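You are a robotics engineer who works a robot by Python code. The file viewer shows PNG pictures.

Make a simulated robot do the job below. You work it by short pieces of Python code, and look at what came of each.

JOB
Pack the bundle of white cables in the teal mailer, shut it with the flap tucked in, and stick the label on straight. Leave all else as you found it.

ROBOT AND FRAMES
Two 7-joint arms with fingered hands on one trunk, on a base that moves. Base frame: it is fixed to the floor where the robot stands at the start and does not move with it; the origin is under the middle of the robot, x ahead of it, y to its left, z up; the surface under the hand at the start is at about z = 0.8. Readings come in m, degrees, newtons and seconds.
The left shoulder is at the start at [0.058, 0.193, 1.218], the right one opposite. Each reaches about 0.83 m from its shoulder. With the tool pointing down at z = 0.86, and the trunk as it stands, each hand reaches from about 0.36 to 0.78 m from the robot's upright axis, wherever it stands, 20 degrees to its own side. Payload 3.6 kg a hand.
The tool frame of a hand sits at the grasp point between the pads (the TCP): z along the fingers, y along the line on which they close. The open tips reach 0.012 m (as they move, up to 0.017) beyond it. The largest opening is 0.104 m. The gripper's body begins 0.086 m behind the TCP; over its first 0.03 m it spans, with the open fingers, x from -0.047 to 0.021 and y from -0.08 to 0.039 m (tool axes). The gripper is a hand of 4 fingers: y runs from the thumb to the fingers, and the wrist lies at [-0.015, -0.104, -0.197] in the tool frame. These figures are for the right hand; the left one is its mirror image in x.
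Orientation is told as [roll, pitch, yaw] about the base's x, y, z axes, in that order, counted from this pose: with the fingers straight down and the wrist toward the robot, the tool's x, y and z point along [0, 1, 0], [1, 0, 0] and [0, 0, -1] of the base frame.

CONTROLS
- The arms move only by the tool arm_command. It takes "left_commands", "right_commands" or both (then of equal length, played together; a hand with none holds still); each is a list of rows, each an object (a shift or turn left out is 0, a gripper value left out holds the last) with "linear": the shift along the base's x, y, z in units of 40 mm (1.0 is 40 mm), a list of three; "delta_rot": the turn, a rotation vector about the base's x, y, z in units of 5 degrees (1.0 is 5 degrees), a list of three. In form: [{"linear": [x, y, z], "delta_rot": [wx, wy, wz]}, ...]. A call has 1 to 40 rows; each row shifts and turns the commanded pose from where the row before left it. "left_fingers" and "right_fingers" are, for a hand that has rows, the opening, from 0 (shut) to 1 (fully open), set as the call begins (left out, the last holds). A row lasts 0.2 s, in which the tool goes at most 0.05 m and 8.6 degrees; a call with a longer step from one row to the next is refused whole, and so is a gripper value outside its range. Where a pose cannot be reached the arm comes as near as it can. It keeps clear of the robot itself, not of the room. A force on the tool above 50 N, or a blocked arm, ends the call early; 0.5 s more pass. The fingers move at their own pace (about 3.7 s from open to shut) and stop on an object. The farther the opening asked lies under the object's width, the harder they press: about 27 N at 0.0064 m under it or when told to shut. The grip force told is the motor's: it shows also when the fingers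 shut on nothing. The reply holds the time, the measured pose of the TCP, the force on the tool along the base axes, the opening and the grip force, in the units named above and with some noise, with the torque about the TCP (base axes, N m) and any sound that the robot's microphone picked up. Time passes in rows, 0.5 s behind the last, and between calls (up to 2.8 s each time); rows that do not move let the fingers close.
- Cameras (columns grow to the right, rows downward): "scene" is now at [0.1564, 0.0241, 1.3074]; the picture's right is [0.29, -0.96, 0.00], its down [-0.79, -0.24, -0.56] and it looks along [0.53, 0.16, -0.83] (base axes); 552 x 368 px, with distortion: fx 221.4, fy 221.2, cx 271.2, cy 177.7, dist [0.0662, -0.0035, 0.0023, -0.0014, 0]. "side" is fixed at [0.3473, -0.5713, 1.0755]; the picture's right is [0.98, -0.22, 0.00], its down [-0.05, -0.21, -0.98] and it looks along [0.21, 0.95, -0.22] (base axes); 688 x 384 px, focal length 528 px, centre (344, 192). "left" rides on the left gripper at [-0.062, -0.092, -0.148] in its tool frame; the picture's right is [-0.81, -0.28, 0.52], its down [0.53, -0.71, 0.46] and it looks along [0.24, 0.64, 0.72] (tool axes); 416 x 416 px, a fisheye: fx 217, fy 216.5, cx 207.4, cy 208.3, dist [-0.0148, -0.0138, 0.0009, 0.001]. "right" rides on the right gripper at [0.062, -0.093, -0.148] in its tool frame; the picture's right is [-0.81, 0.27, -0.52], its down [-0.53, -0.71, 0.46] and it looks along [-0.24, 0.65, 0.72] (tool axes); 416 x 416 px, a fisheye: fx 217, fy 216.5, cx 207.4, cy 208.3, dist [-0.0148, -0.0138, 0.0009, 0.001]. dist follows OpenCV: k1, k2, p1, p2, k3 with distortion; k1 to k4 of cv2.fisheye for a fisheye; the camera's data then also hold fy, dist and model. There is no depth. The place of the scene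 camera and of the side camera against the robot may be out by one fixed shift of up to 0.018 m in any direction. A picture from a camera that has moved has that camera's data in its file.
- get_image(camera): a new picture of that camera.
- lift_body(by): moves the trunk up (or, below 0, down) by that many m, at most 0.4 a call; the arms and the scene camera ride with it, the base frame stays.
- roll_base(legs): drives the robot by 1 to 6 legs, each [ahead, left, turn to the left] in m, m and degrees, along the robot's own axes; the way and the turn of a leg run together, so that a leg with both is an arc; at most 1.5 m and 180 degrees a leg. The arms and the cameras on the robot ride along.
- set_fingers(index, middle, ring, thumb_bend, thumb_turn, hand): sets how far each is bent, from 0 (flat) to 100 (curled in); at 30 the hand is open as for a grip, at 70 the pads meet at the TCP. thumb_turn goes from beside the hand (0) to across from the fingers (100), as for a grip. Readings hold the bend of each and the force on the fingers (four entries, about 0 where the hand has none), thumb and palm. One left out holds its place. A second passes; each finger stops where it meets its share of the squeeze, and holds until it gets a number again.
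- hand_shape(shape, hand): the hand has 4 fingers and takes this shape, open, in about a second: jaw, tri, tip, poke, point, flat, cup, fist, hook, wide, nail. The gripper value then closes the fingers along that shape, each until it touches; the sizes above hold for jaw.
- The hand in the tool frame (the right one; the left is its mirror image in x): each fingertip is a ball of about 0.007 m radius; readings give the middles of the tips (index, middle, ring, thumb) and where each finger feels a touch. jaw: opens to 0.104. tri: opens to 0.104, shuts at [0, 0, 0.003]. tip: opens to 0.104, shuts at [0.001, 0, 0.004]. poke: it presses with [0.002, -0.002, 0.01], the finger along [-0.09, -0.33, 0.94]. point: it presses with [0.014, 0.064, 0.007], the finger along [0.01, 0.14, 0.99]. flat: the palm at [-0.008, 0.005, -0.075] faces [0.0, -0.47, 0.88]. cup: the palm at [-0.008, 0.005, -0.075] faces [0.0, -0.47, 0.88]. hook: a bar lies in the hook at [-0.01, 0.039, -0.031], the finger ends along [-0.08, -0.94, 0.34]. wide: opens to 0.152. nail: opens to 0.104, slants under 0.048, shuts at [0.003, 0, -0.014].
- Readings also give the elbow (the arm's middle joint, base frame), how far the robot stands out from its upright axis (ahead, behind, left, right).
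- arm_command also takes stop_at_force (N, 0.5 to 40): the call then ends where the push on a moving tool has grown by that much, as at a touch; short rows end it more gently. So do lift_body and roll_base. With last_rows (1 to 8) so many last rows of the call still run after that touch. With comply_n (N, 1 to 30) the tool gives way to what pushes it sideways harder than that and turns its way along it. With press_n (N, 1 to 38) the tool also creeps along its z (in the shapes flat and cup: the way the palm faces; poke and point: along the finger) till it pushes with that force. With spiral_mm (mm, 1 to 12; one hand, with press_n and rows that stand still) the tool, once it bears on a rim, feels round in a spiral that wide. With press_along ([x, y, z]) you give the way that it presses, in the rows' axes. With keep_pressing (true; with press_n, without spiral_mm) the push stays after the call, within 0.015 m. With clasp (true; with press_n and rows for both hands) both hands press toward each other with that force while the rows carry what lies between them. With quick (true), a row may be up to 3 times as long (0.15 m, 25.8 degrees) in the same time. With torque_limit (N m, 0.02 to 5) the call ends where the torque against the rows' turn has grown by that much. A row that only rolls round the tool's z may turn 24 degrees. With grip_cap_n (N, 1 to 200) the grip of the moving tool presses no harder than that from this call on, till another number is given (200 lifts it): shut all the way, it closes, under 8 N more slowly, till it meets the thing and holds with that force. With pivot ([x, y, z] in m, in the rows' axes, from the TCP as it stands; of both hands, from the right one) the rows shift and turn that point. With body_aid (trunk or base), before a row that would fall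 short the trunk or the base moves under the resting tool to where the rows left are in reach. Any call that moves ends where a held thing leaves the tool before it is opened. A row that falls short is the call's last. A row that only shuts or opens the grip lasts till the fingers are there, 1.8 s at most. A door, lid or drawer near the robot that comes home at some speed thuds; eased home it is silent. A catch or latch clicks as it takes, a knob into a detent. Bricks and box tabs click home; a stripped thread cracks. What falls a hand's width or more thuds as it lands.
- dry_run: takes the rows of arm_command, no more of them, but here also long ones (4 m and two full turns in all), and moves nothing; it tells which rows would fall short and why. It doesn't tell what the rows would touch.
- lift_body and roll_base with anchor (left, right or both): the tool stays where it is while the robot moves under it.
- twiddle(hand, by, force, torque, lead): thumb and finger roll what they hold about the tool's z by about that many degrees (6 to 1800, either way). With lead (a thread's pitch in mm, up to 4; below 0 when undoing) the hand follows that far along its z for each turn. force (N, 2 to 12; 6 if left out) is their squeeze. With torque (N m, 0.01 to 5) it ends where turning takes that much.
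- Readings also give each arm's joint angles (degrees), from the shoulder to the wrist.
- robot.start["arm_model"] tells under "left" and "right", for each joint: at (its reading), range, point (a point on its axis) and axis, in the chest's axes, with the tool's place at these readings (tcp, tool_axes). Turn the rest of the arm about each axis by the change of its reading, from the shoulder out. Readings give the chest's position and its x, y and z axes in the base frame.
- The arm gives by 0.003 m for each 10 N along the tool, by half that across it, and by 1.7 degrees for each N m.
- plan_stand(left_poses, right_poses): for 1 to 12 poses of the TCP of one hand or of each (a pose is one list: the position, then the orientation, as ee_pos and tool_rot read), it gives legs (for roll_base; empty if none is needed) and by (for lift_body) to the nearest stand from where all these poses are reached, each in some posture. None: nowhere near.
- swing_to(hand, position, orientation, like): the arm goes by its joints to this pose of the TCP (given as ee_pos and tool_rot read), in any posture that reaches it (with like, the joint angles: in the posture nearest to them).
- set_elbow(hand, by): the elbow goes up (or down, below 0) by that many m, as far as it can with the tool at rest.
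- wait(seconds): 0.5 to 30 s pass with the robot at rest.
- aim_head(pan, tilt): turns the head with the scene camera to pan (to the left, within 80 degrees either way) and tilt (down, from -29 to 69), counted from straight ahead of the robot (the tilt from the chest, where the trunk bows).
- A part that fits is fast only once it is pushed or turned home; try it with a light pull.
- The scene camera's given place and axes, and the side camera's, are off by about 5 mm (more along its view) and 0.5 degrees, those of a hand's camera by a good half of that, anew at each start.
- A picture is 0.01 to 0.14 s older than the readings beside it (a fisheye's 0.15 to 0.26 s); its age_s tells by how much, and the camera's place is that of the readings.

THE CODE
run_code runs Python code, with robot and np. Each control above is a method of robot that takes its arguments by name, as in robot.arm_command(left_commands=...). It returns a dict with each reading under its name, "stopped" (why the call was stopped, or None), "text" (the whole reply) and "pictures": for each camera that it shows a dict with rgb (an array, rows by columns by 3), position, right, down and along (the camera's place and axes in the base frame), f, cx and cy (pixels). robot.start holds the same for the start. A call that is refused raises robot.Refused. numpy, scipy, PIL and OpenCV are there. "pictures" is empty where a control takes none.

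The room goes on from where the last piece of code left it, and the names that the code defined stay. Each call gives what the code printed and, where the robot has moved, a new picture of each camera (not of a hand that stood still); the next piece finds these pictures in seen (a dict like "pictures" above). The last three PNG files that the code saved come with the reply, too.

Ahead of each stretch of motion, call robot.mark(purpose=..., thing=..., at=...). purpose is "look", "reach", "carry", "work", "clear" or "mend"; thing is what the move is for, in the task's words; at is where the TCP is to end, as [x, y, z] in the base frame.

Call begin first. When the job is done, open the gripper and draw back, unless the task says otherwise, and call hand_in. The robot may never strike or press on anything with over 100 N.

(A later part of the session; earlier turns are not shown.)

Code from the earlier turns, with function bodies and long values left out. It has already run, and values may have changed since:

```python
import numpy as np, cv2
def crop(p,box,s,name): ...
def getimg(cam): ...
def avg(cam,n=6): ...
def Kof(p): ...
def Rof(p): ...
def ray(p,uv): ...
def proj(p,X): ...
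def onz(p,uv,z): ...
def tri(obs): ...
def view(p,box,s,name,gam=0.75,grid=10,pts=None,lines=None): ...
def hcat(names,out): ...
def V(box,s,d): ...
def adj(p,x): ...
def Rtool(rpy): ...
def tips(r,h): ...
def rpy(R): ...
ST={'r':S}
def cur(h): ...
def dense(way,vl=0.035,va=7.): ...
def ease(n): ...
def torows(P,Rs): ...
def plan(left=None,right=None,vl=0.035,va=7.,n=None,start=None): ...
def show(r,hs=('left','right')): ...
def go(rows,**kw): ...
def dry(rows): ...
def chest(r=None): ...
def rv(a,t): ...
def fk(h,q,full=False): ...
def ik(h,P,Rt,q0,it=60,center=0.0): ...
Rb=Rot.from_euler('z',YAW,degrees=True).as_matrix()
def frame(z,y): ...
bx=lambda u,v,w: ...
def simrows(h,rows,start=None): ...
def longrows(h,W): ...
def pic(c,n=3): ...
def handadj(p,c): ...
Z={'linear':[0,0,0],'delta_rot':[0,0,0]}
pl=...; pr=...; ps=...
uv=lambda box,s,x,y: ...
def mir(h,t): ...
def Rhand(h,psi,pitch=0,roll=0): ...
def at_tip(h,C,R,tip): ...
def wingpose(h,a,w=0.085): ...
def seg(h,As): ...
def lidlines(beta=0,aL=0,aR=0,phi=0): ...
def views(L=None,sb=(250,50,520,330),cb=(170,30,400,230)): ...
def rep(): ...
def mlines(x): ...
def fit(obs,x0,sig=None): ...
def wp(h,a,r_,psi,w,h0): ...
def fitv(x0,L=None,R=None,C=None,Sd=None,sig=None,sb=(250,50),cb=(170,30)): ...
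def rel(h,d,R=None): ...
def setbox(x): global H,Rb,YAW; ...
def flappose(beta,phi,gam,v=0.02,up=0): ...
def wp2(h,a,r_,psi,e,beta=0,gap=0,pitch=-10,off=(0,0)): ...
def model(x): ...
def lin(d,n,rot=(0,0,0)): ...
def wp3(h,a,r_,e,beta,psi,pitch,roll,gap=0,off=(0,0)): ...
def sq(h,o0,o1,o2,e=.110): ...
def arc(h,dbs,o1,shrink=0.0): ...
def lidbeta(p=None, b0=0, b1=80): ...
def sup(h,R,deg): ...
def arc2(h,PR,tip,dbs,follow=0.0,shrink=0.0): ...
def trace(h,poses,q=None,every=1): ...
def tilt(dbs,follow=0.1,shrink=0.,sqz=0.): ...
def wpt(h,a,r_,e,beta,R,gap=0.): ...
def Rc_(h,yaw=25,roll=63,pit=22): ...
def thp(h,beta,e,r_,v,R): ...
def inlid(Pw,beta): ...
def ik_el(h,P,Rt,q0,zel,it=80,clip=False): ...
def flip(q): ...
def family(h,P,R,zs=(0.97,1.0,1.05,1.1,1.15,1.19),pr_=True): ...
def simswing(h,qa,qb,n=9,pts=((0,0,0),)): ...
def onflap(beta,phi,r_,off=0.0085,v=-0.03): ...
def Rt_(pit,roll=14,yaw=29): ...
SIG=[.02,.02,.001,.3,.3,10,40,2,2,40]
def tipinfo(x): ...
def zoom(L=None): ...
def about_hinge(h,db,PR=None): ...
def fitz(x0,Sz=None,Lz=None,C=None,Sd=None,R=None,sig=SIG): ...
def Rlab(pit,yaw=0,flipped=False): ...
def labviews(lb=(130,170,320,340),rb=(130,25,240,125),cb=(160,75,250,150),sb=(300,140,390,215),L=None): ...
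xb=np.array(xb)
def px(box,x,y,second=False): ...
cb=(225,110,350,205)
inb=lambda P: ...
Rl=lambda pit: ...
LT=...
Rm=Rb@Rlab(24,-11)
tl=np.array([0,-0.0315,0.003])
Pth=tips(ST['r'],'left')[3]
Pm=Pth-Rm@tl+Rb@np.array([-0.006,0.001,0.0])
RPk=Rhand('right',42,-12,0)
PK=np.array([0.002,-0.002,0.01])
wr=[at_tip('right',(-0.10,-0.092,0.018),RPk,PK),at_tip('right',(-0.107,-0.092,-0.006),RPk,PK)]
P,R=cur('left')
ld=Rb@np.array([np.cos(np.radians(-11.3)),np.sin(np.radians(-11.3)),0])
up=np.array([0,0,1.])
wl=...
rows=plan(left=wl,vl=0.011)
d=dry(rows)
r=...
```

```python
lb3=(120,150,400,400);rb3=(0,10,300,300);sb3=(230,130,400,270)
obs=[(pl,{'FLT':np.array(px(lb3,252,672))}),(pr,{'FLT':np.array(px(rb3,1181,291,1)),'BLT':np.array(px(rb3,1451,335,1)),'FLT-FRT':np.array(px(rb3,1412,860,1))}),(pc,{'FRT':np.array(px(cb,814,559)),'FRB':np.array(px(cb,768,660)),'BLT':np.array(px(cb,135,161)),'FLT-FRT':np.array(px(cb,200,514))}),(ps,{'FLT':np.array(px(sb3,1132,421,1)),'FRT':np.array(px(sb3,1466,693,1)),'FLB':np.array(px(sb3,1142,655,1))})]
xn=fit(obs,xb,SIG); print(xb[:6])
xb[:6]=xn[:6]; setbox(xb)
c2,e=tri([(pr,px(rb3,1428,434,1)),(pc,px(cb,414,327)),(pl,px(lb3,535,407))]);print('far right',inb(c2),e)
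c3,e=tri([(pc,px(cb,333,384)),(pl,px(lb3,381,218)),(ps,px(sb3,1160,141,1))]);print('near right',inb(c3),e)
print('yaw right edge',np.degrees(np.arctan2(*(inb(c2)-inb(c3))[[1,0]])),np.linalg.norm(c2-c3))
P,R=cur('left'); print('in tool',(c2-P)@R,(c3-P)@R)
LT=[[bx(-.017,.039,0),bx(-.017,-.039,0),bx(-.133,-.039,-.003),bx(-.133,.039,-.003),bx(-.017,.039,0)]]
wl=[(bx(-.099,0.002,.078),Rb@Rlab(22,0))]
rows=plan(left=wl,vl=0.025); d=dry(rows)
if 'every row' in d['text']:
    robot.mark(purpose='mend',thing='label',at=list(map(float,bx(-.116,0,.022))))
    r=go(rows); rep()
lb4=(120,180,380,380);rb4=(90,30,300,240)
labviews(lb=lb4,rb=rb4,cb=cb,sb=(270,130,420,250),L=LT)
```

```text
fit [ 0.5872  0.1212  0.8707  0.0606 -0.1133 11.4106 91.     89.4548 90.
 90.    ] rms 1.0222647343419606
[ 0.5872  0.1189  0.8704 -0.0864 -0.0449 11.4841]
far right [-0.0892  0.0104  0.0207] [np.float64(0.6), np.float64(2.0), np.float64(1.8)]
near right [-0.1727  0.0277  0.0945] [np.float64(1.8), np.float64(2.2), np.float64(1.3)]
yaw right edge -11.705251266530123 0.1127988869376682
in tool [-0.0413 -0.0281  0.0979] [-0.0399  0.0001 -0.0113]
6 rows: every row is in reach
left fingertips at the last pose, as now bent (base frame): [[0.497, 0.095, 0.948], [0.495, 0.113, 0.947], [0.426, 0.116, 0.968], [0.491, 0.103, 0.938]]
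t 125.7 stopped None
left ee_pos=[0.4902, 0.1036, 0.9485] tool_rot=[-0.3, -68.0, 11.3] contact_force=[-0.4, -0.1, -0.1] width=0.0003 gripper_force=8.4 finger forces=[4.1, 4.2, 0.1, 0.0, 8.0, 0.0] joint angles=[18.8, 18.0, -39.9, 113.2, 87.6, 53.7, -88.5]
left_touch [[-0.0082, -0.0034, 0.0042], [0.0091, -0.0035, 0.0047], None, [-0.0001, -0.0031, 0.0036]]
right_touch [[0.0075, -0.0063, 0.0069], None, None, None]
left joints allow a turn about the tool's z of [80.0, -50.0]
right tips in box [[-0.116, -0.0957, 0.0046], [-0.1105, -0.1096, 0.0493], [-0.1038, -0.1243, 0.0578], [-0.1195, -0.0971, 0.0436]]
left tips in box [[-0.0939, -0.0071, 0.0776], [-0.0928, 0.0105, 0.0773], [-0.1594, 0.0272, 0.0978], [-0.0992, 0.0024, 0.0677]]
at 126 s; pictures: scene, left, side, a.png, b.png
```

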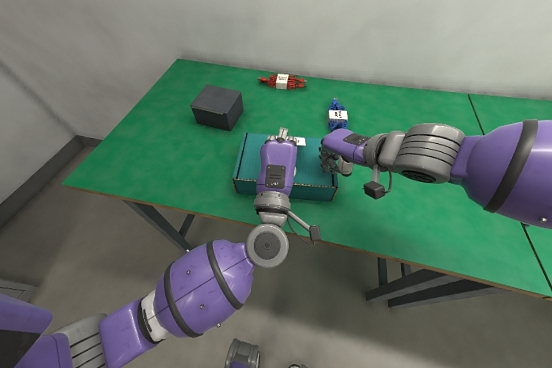

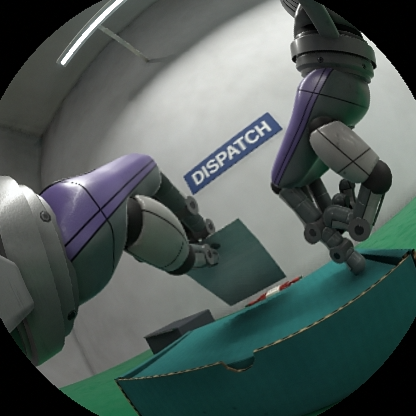

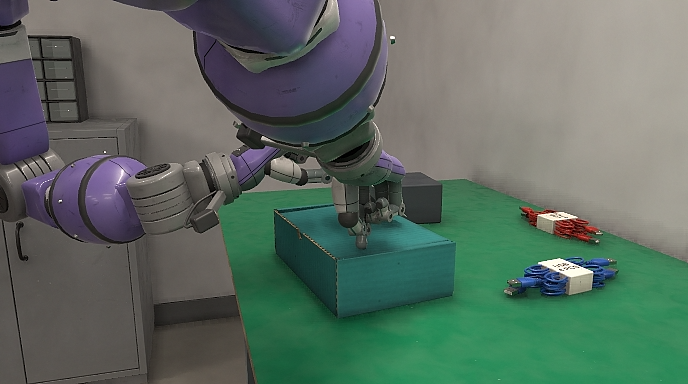

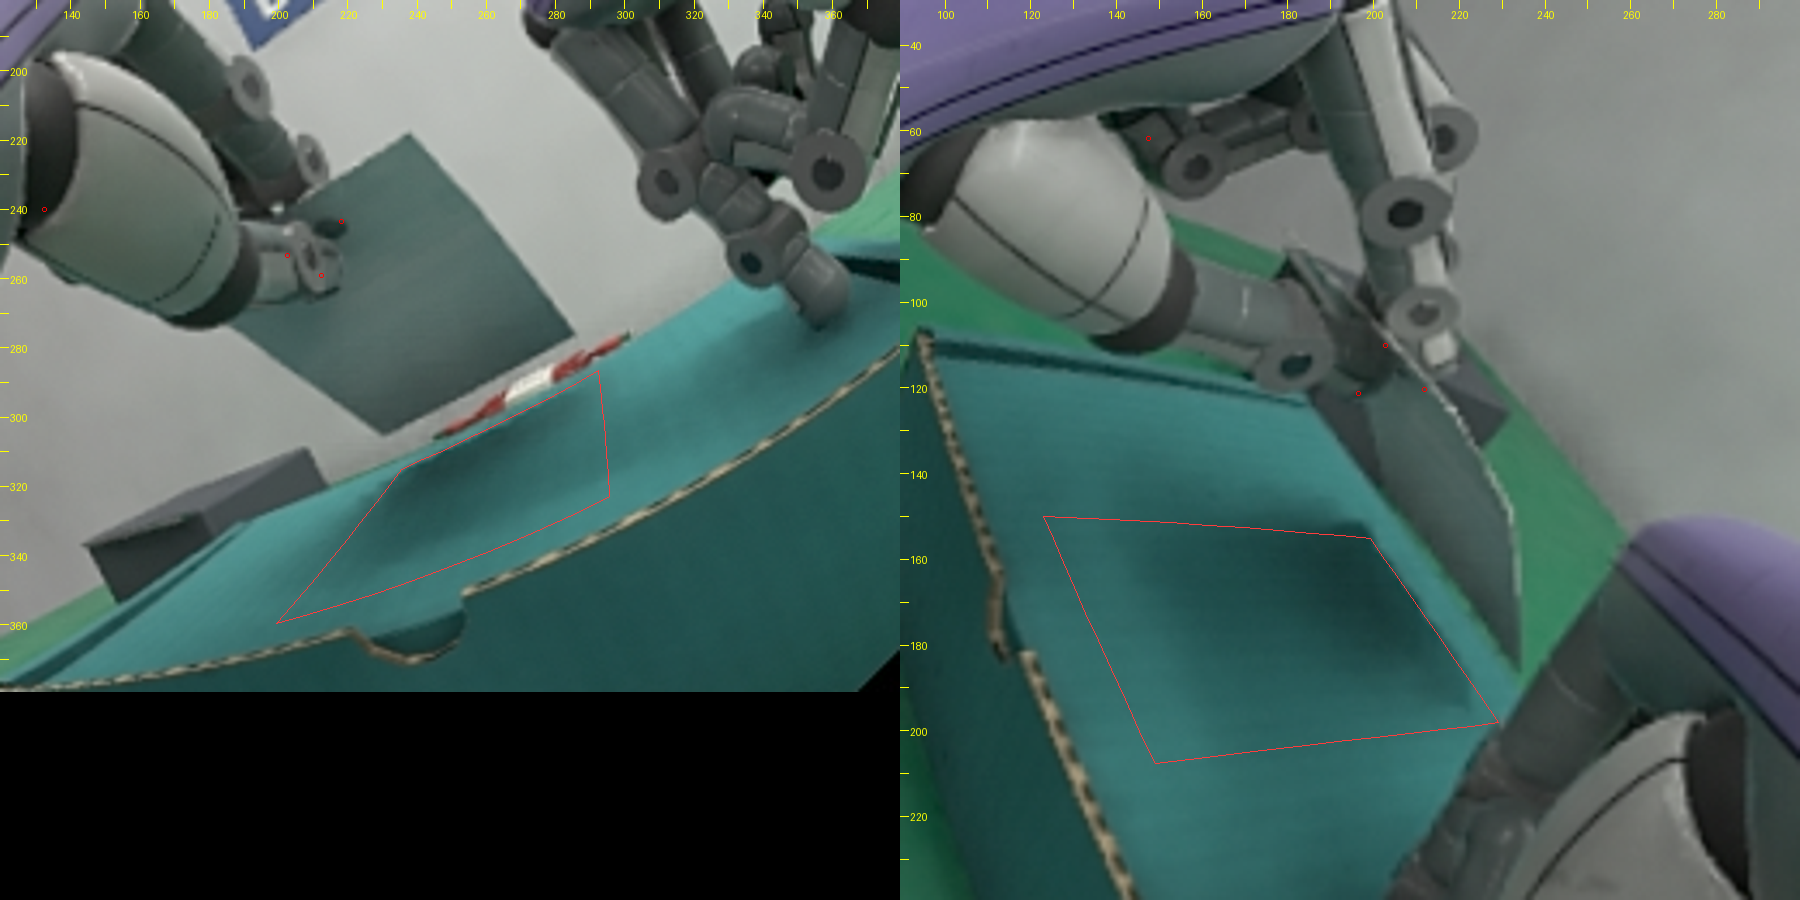

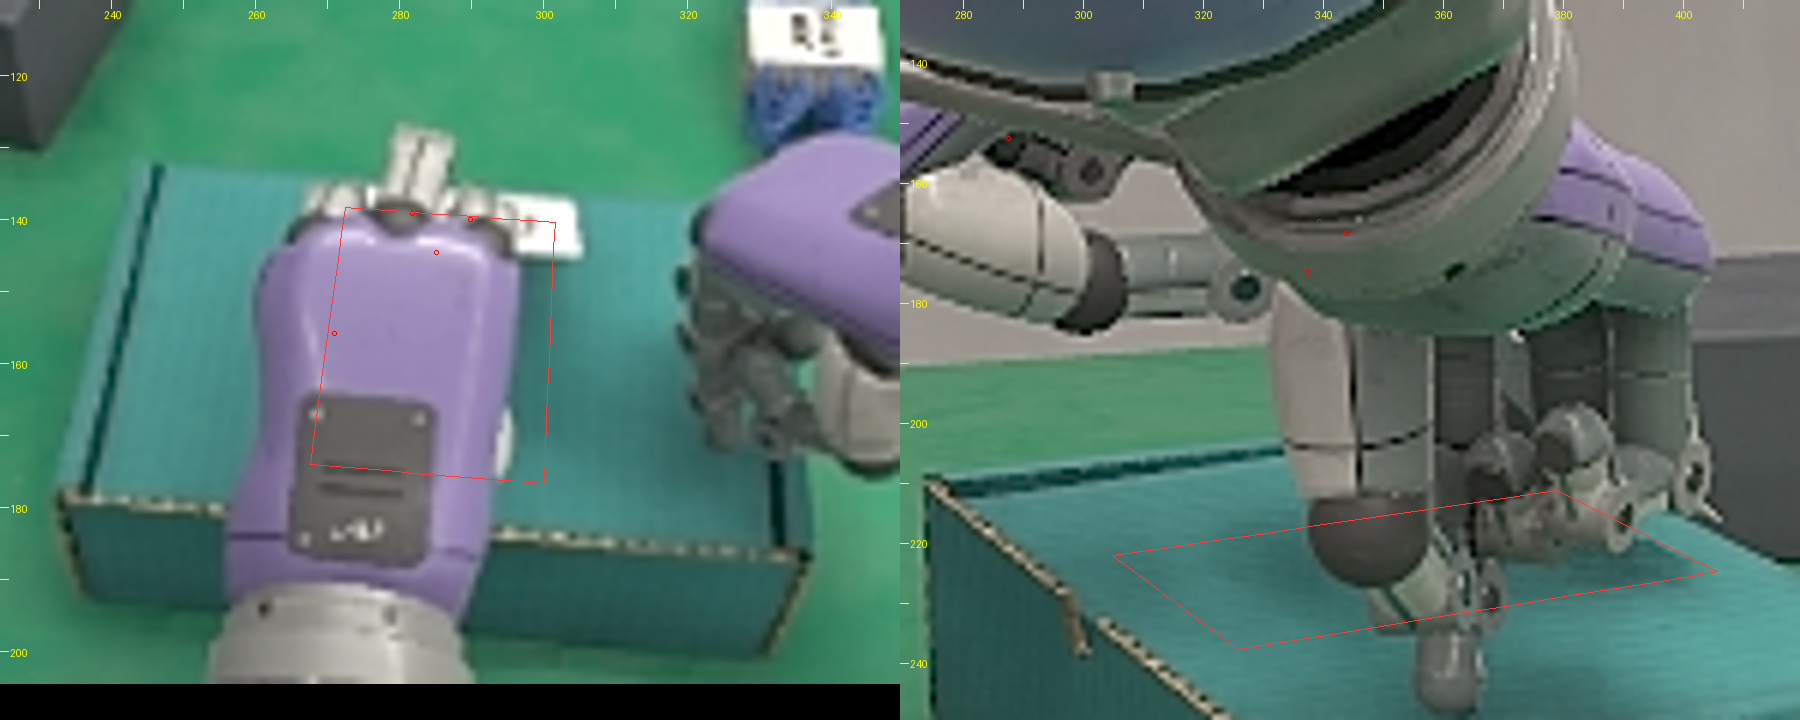

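```python
c2,e=tri([(pr,px(rb4,1523,678,1)),(ps,px((270,130,420,250),1724,522,1)),(pl,px(lb4,575,335))]);print('far right',inb(c2),e)
c3,e=tri([(pc,px(cb,583,259)),(pl,px(lb4,409,131))]);print('near right',inb(c3),e)
yw=np.degrees(np.arctan2(*(inb(c2)-inb(c3))[[1,0]]));print('yaw right edge',yw)
for yaw,pit in [(42,-22),(48,-22),(52,-22)]:
    Rq=Rhand('right',yaw,pit,0)
    wr=[rel('right',(0.005,0,0.018)),at_tip('right',(-0.065,-0.07,0.03),Rq,PK),at_tip('right',(-0.055,0,0.02),Rq,PK),at_tip('right',(-0.055,0,-0.004),Rq,PK),at_tip('right',(-0.022,0,-0.004),Rq,PK),at_tip('right',(-0.13,0,-0.005),Rq,PK)]
    rows=plan(right=wr); print(yaw,pit,robot.dry_run(**rows)['text'][:130]); trace('right',simrows('right',rows),every=3)
RPk=Rhand('right',48,-22,0)
Rl=lambda pit:Rb@Rlab(pit,0.2)
wl=[(bx(-.098,0.002,.065),Rl(22)),(bx(-.1055,0.002,.054),Rl(22)),(bx(-.112,0.002,.041),Rl(23)),(bx(-.1160,0.002,.0235),Rl(25))]
wr=[rel('right',(0.005,-0.003,0.018)),at_tip('right',(-0.065,-0.085,0.03),RPk,PK)]
rows=plan(left=wl,right=wr,vl=0.009); d=dry(rows)
if 'every row' in d['text'] and abs(yw)<2 and abs(inb(c2)[0]+0.017)<0.005:
    r=go(rows); rep()
rb5=(70,90,290,290)
labviews(lb=lb4,rb=rb5,cb=cb,sb=(270,150,420,270),L=LT)
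```

```text
far right [-0.0148 -0.0361  0.0133] [np.float64(2.5), np.float64(2.7), np.float64(2.1)]
near right [-0.1135 -0.0385  0.0844] [np.float64(2.3), np.float64(2.3)]
yaw right edge 1.3929359521383229
42 -22 every row is in reach
right fingertips at the last pose, as now bent (base frame): [[0.452, 0.089, 0.874], [0.454, 0.07, 0.918], [
   [ 102.   38. -105.  105. -134.   27. -142.] 0.0 [ 0.32 -0.36  1.16]
   [  94.   30.  -95.   97. -146.   25. -137.] 0.0 [ 0.33 -0.32  1.12]
   [  93.   20.  -97.   82. -144.   19. -138.] 0.0 [ 0.34 -0.27  1.11]
   [  83.   28.  -90.  103. -159.   31. -133.] 0.0 [ 0.31 -0.32  1.07]
   [  80.   31.  -89.  109. -163.   35. -131.] 0.0 [ 0.29 -0.33  1.06]
48 -22 every row is in reach
right fingertips at the last pose, as now bent (base frame): [[0.453, 0.088, 0.874], [0.457, 0.07, 0.919], [
   [ 102.   38. -105.  105. -134.   27. -142.] 0.0 [ 0.32 -0.36  1.16]
   [ 100.   30. -103.   94. -132.   15. -148.] 0.0 [ 0.33 -0.32  1.15]
   [ 100.   18. -107.   79. -128.    9. -149.] 0.0 [ 0.35 -0.26  1.14]
   [  85.   29.  -91.  100. -147.   25. -145.] 0.0 [ 0.31 -0.32  1.08]
   [  81.   32.  -89.  107. -153.   29. -143.] 0.0 [ 0.3  -0.33  1.07]
52 -22 every row is in reach
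right fingertips at the last pose, as now bent (base frame): [[0.454, 0.088, 0.874], [0.459, 0.07, 0.918], [
   [ 102.   38. -105.  105. -134.   27. -142.] 0.0 [ 0.32 -0.36  1.16]
   [ 109.   29. -115.   93. -119.    5. -156.] 0.0 [ 0.34 -0.32  1.18]
   [ 109.   14. -122.   76. -111.   -3. -156.] 0.0 [ 0.36 -0.25  1.18]
   [  86.   29.  -91.   97. -134.   22. -159.] 0.0 [ 0.31 -0.32  1.09]
   [  81.   32.  -87.  105. -142.   26. -155.] 0.0 [ 0.3  -0.33  1.07]
9 rows: every row is in reach
left fingertips at the last pose, as now bent (base frame): [[0.48, 0.092, 0.894], [0.478, 0.109, 0.893], [0.41, 0.112, 0.917], [0.473, 0.099, 0.884]]
right fingertips at the last pose, as now bent (base frame): [[0.534, 0.018, 0.909], [0.538, 0.0, 0.954], [0.548, -0.014, 0.961], [0.527, 0.01, 0.948]]
t 128.0 stopped None
left ee_pos=[0.4755, 0.1002, 0.893] tool_rot=[-0.3, -65.2, 11.9] contact_force=[-0.7, 0.4, -0.2] width=0.0003 gripper_force=8.2 finger forces=[4.3, 4.2, 0.0, 0.1, 8.1, 0.1] joint angles=[17.2, 17.6, -42.4, 105.9, 83.5, 57.3, -81.0]
right ee_pos=[0.5412, 0.0221, 0.9116] tool_rot=[-0.2, -21.7, 59.2] contact_force=[-0.3, -0.4, 0.6] width=0.0001 gripper_force=0.1 finger forces=[0.1, 0.0, 0.1, 0.1, 0.1, 0.0] joint angles=[106.6, 35.9, -110.5, 96.6, -126.6, 8.7, -150.6]
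left_touch [[-0.0091, -0.0026, 0.0038], [0.0084, -0.0031, 0.0039], None, [0.0007, -0.0035, 0.0035]]
left joints allow a turn about the tool's z of [90.0, -50.0]
right joints allow a turn about the tool's z of [50.0, -60.0]
right tips in box [[-0.0655, -0.0863, 0.036], [-0.0718, -0.1095, 0.0825], [-0.0647, -0.1244, 0.0901], [-0.0814, -0.0973, 0.0769]]
left tips in box [[-0.1088, -0.0075, 0.0219], [-0.108, 0.0101, 0.0215], [-0.1737, 0.0262, 0.0452], [-0.1148, 0.0019, 0.0123]]
at 128 s; pictures: scene, right, left, side, a.png, b.png
```

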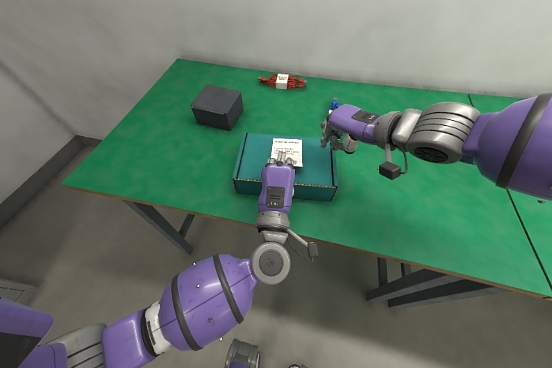

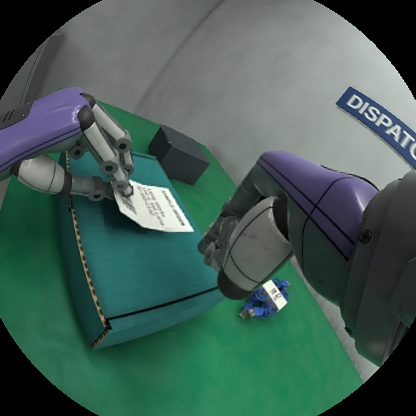

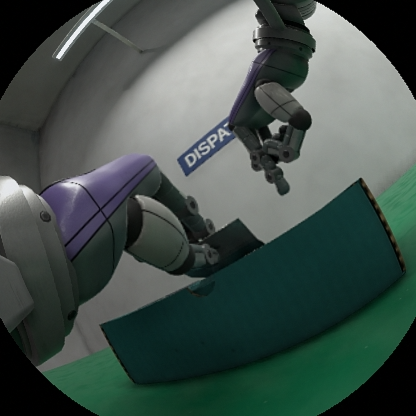

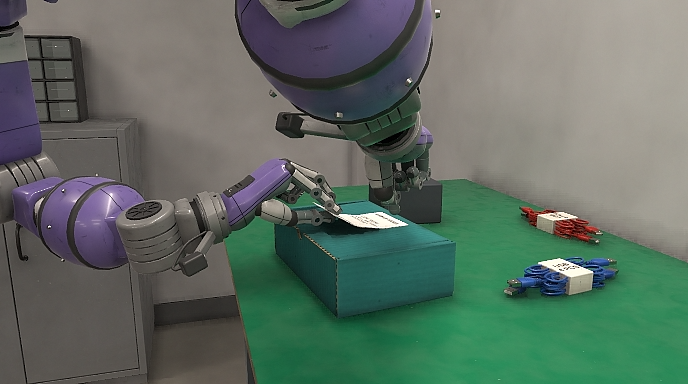

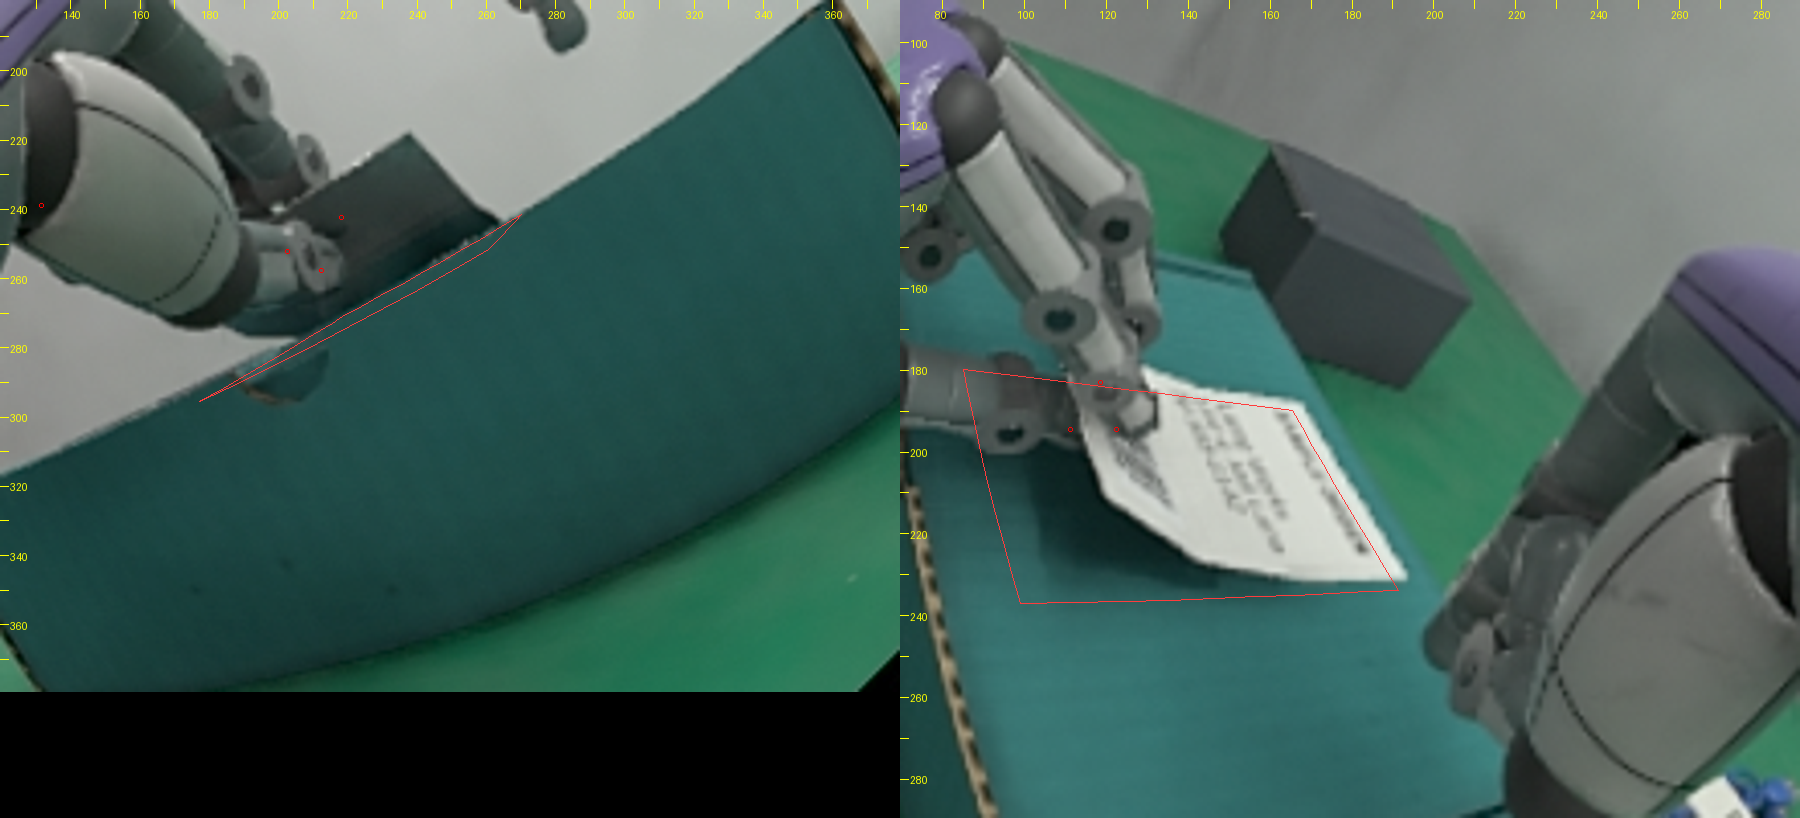

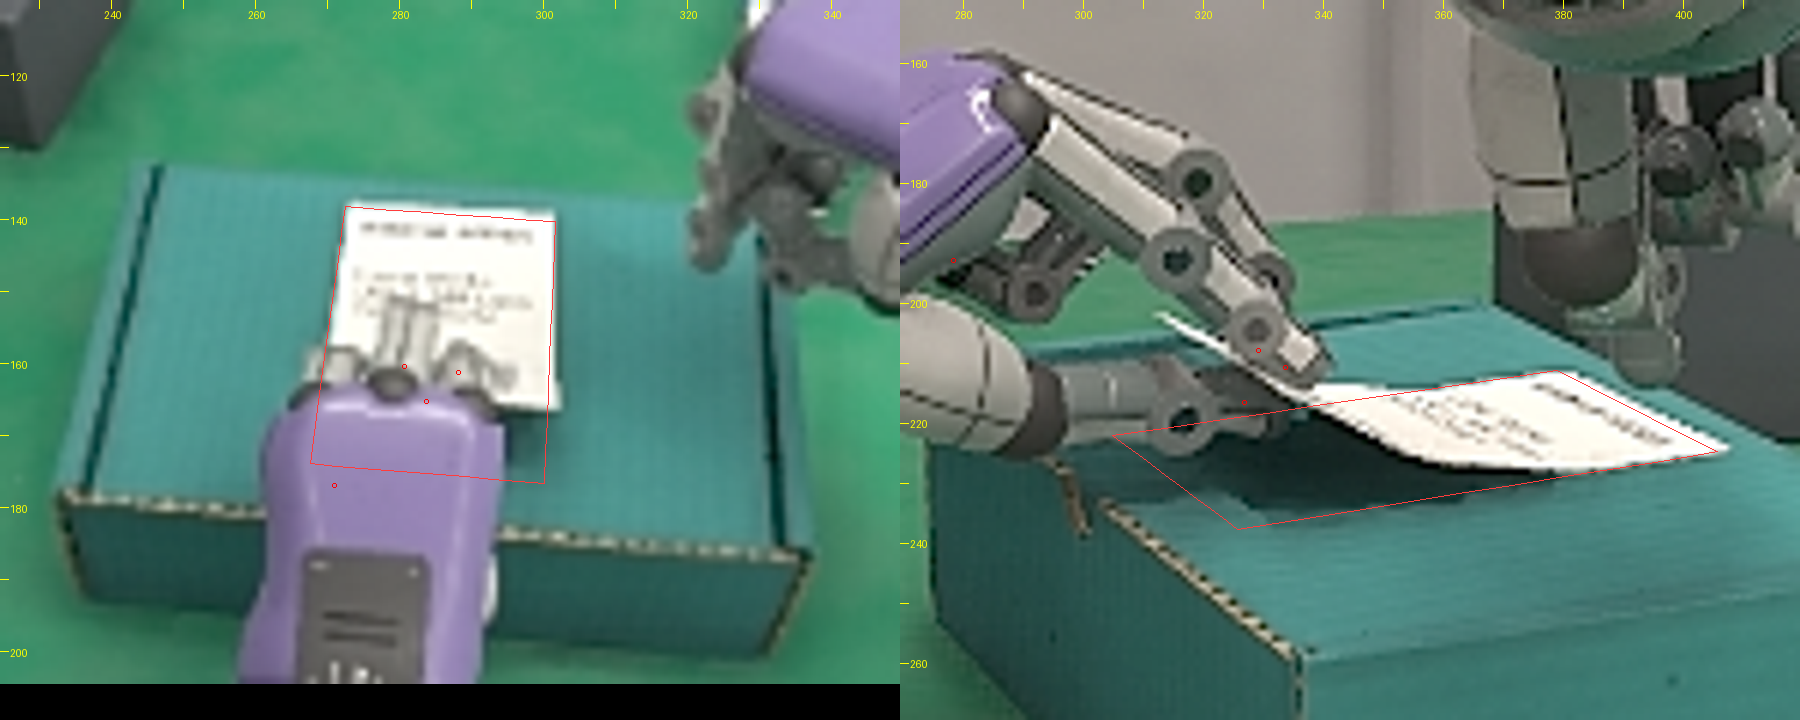

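```python
wr=[at_tip('right',(-0.053,-0.02,0.022),RPk,PK),at_tip('right',(-0.05,0,0.001),RPk,PK)]
rows=plan(right=wr,vl=0.022); d=dry(rows)
if 'every row' in d['text']:
    robot.mark(purpose='work',thing='label',at=list(map(float,wr[-1][0])))
    r=go(rows); rep()
    if r['stopped'] is None:
        r=go({'right_commands':[Z]*6},press_n=8,press_along=[0,0,-1],keep_pressing=True); rep(); print(r['left_finger forces'],r['left_contact_force'])
labviews(lb=lb4,rb=(80,130,320,350),cb=cb,sb=(270,150,420,270),L=LT)
```

```text
6 rows: every row is in reach
right fingertips at the last pose, as now bent (base frame): [[0.538, 0.111, 0.879], [0.536, 0.086, 0.924], [0.546, 0.072, 0.931], [0.525, 0.096, 0.919]]
t 129.5 stopped None
right ee_pos=[0.5387, 0.1092, 0.8824] tool_rot=[0.1, -22.3, 59.7] contact_force=[-0.4, -0.6, -0.3] width=0.0001 gripper_force=0.0 finger forces=[0.1, 0.0, 0.0, 0.0, 0.0, 0.1] joint angles=[94.8, 23.2, -99.6, 87.6, -136.2, 15.8, -147.4]
left_touch [[-0.0084, -0.0033, 0.0036], [0.0094, -0.0034, 0.0043], None, [-0.0002, -0.0023, 0.0037]]
right joints allow a turn about the tool's z of [30.0, -70.0]
right tips in box [[-0.0507, -0.0004, 0.0068], [-0.0569, -0.0242, 0.053], [-0.0497, -0.0391, 0.0605], [-0.0666, -0.012, 0.0475]]
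left tips in box [[-0.1087, -0.0074, 0.0224], [-0.1079, 0.0102, 0.022], [-0.1737, 0.0261, 0.0457], [-0.1141, 0.0014, 0.0134]]
t 131.2 stopped None
right ee_pos=[0.5386, 0.1105, 0.8789] tool_rot=[-0.2, -22.7, 59.7] contact_force=[-0.5, -1.6, 9.7] width=0.0001 gripper_force=0.0 finger forces=[9.7, 0.0, 0.0, 0.0, 0.0, 0.0] joint angles=[93.9, 23.1, -99.1, 87.0, -137.0, 15.2, -147.5]
left_mean force [0.51, -0.07, -0.01]
left_touch [[-0.0091, -0.0033, 0.003], [0.0094, -0.0026, 0.0042], None, [-0.001, -0.0026, 0.0037]]
right_mean force [-0.16, -0.6, 6.45]
right_still pressing with 8
right_touch [[0.006, 0.003, 0.0101], None, None, None]
right joints allow a turn about the tool's z of [30.0, -70.0]
right tips in box [[-0.0501, 0.0023, 0.0056], [-0.0572, -0.023, 0.0494], [-0.05, -0.0379, 0.057], [-0.0668, -0.0107, 0.0439]]
left tips in box [[-0.1088, -0.0074, 0.0223], [-0.108, 0.0102, 0.0219], [-0.1738, 0.0261, 0.0457], [-0.1142, 0.0014, 0.0133]]
[3.4, 4.6, 0.0, 0.0, 7.7, 0.0] [0.3, 0.6, 0.1]
at 131 s; pictures: scene, right, side, a.png, b.png
```

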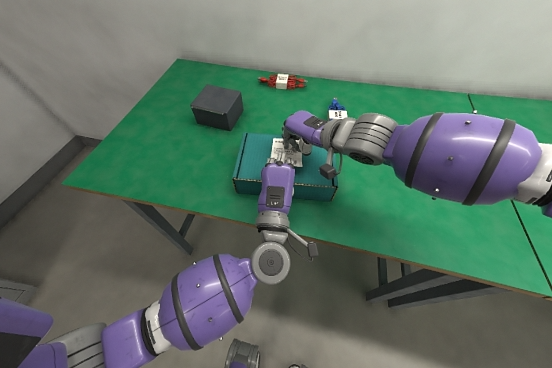

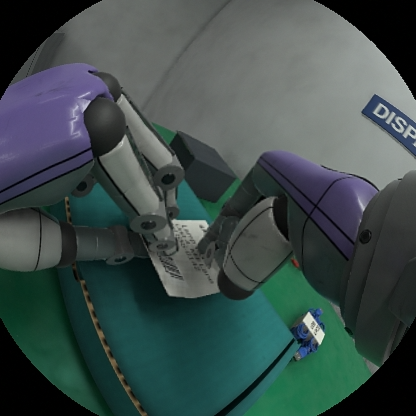

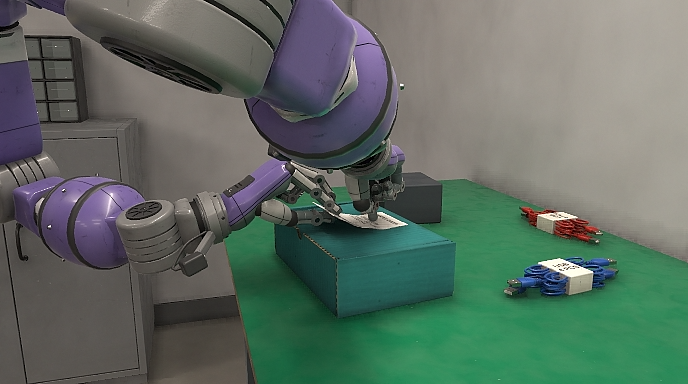

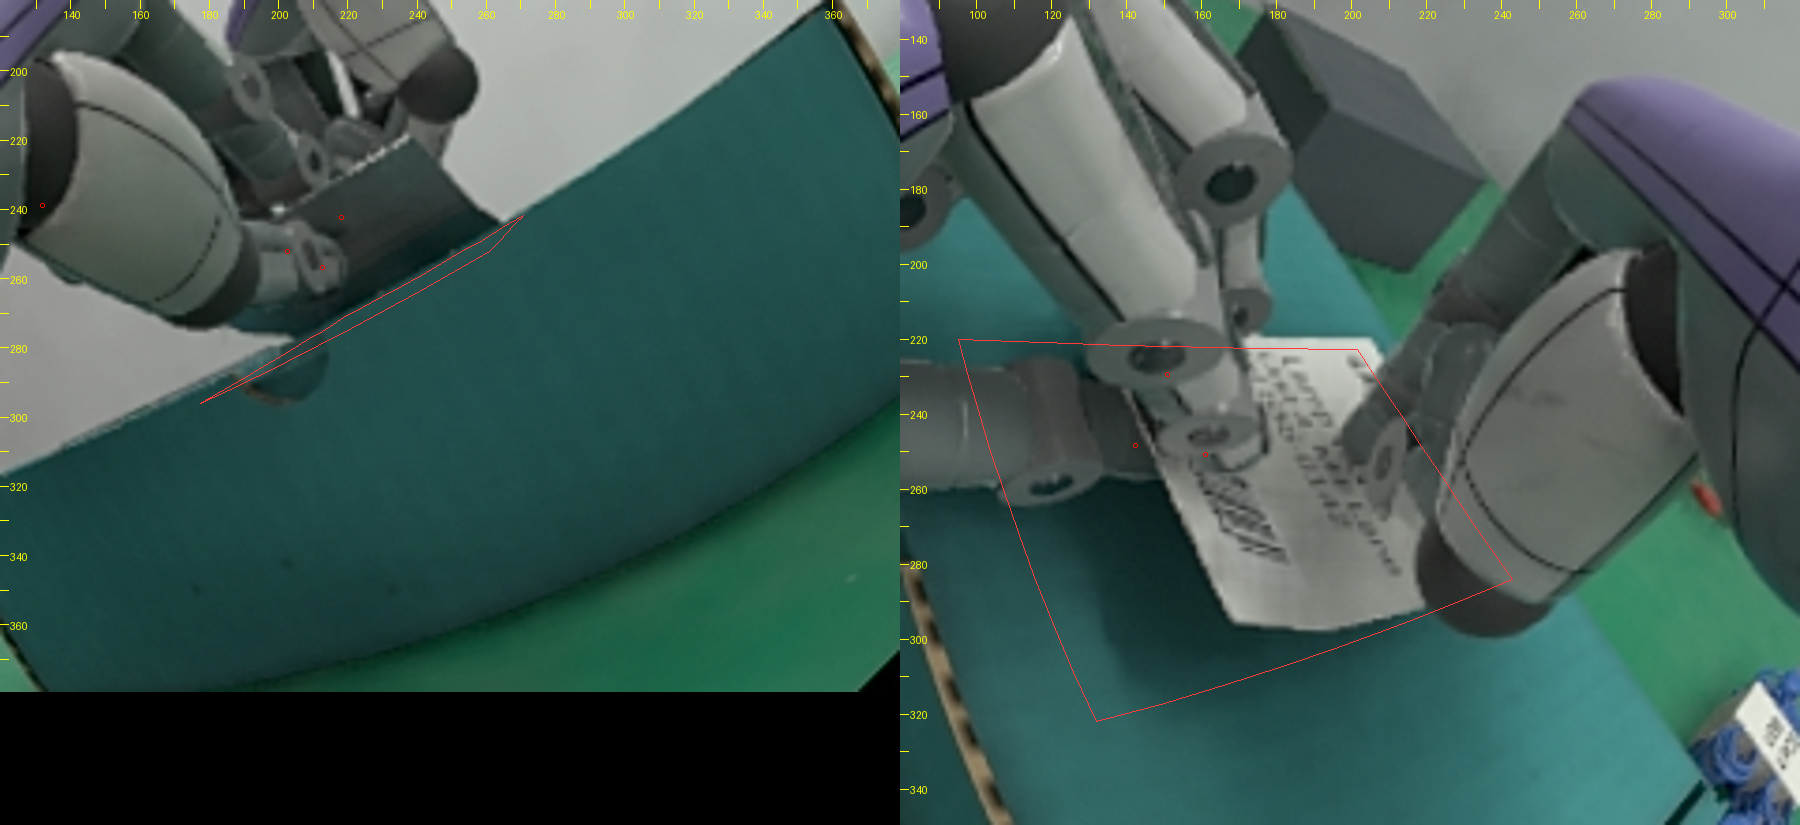

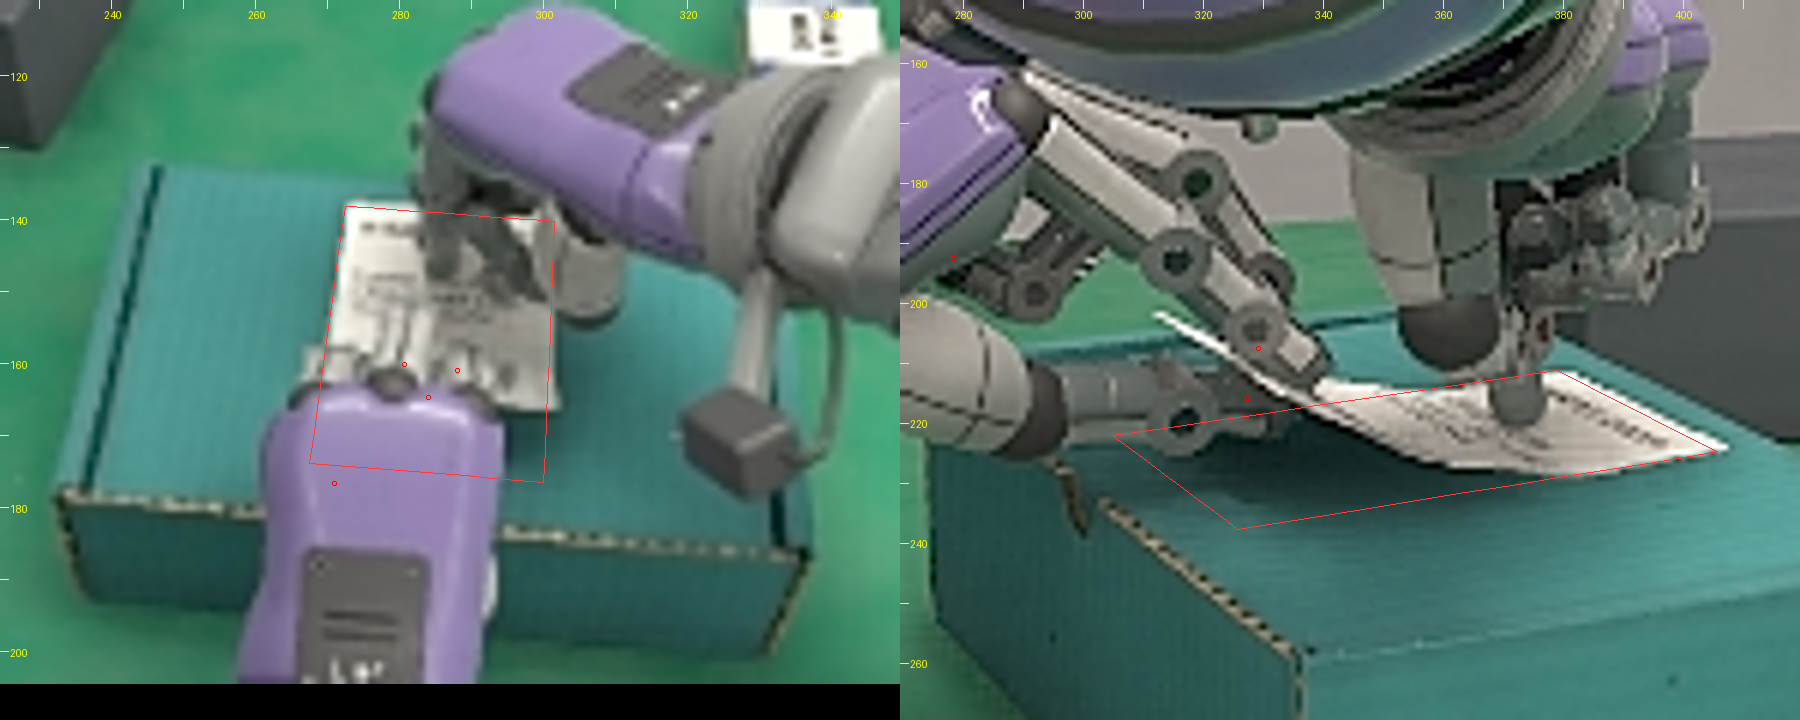

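```python
robot.mark(purpose='clear',thing='label',at=list(map(float,bx(-.16,0.002,0.03))))
r=go({'left_commands':lin([0,0,0.005],4)},left_fingers=0.14); rep(); print(r['left_fingertips'],r['right_finger forces'])
if r['left_width']>0.008 and r['left_finger forces'][0]+r['left_finger forces'][1]<0.8 and r['right_finger forces'][0]>5:
    r=go({'left_commands':lin(Rb@[-0.042,0,0.001],6)}); rep(); print(r['right_finger forces'])
labviews(lb=lb4,rb=(80,130,320,350),cb=cb,sb=(250,150,420,270),L=LT)
```

```text
t 132.5 stopped None
left ee_pos=[0.4772, 0.1013, 0.8976] tool_rot=[-0.3, -65.2, 12.1] contact_force=[4.9, 1.1, -2.1] width=0.0192 gripper_force=0.0 finger forces=[0.0, 0.0, 0.0, 0.0, 0.9, 0.1] joint angles=[17.2, 17.5, -42.1, 106.6, 83.9, 57.0, -81.9]
left_touch [None, None, None, [-0.0009, -0.0145, 0.0005]]
right_still pressing with 8
right_touch [[0.0052, 0.0027, 0.0113], None, None, None]
left joints allow a turn about the tool's z of [90.0, -50.0]
right tips in box [[-0.0503, 0.0017, 0.0052], [-0.0567, -0.0227, 0.0492], [-0.0496, -0.0377, 0.0568], [-0.0664, -0.0105, 0.0438]]
left tips in box [[-0.1026, -0.0063, 0.0384], [-0.1012, 0.0106, 0.0386], [-0.1669, 0.0267, 0.0437], [-0.1189, 0.0013, 0.0065]]
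[[-0.0086, 0.0145, 0.0034], [0.0083, 0.0154, 0.0046], [0.0249, -0.0075, -0.0571], [-0.0008, -0.0212, 0.002]] [8.0, 0.1, 0.1, 0.0, 0.0, 0.0]
t 134.9 stopped None
left ee_pos=[0.4333, 0.0908, 0.8998] tool_rot=[-0.3, -65.2, 12.0] contact_force=[0.0, 1.2, 0.2] width=0.0158 gripper_force=0.0 finger forces=[0.0, 0.0, 0.0, 0.1, 0.0, 0.1] joint angles=[11.5, 18.0, -44.5, 111.1, 79.8, 59.7, -82.5]
right_still pressing with 8
right_touch [[0.005, 0.0003, 0.0091], None, None, None]
left joints allow a turn about the tool's z of [80.0, -40.0]
right tips in box [[-0.053, 0.0004, 0.0049], [-0.0572, -0.0225, 0.0489], [-0.05, -0.0374, 0.0564], [-0.0678, -0.011, 0.0438]]
left tips in box [[-0.1477, -0.0079, 0.0406], [-0.147, 0.0082, 0.0404], [-0.2108, 0.0253, 0.0453], [-0.1603, 0.0004, 0.014]]
[7.3, 0.0, 0.0, 0.0, 0.1, 0.1]
at 135 s; pictures: scene, left, side, a.png, b.png
```

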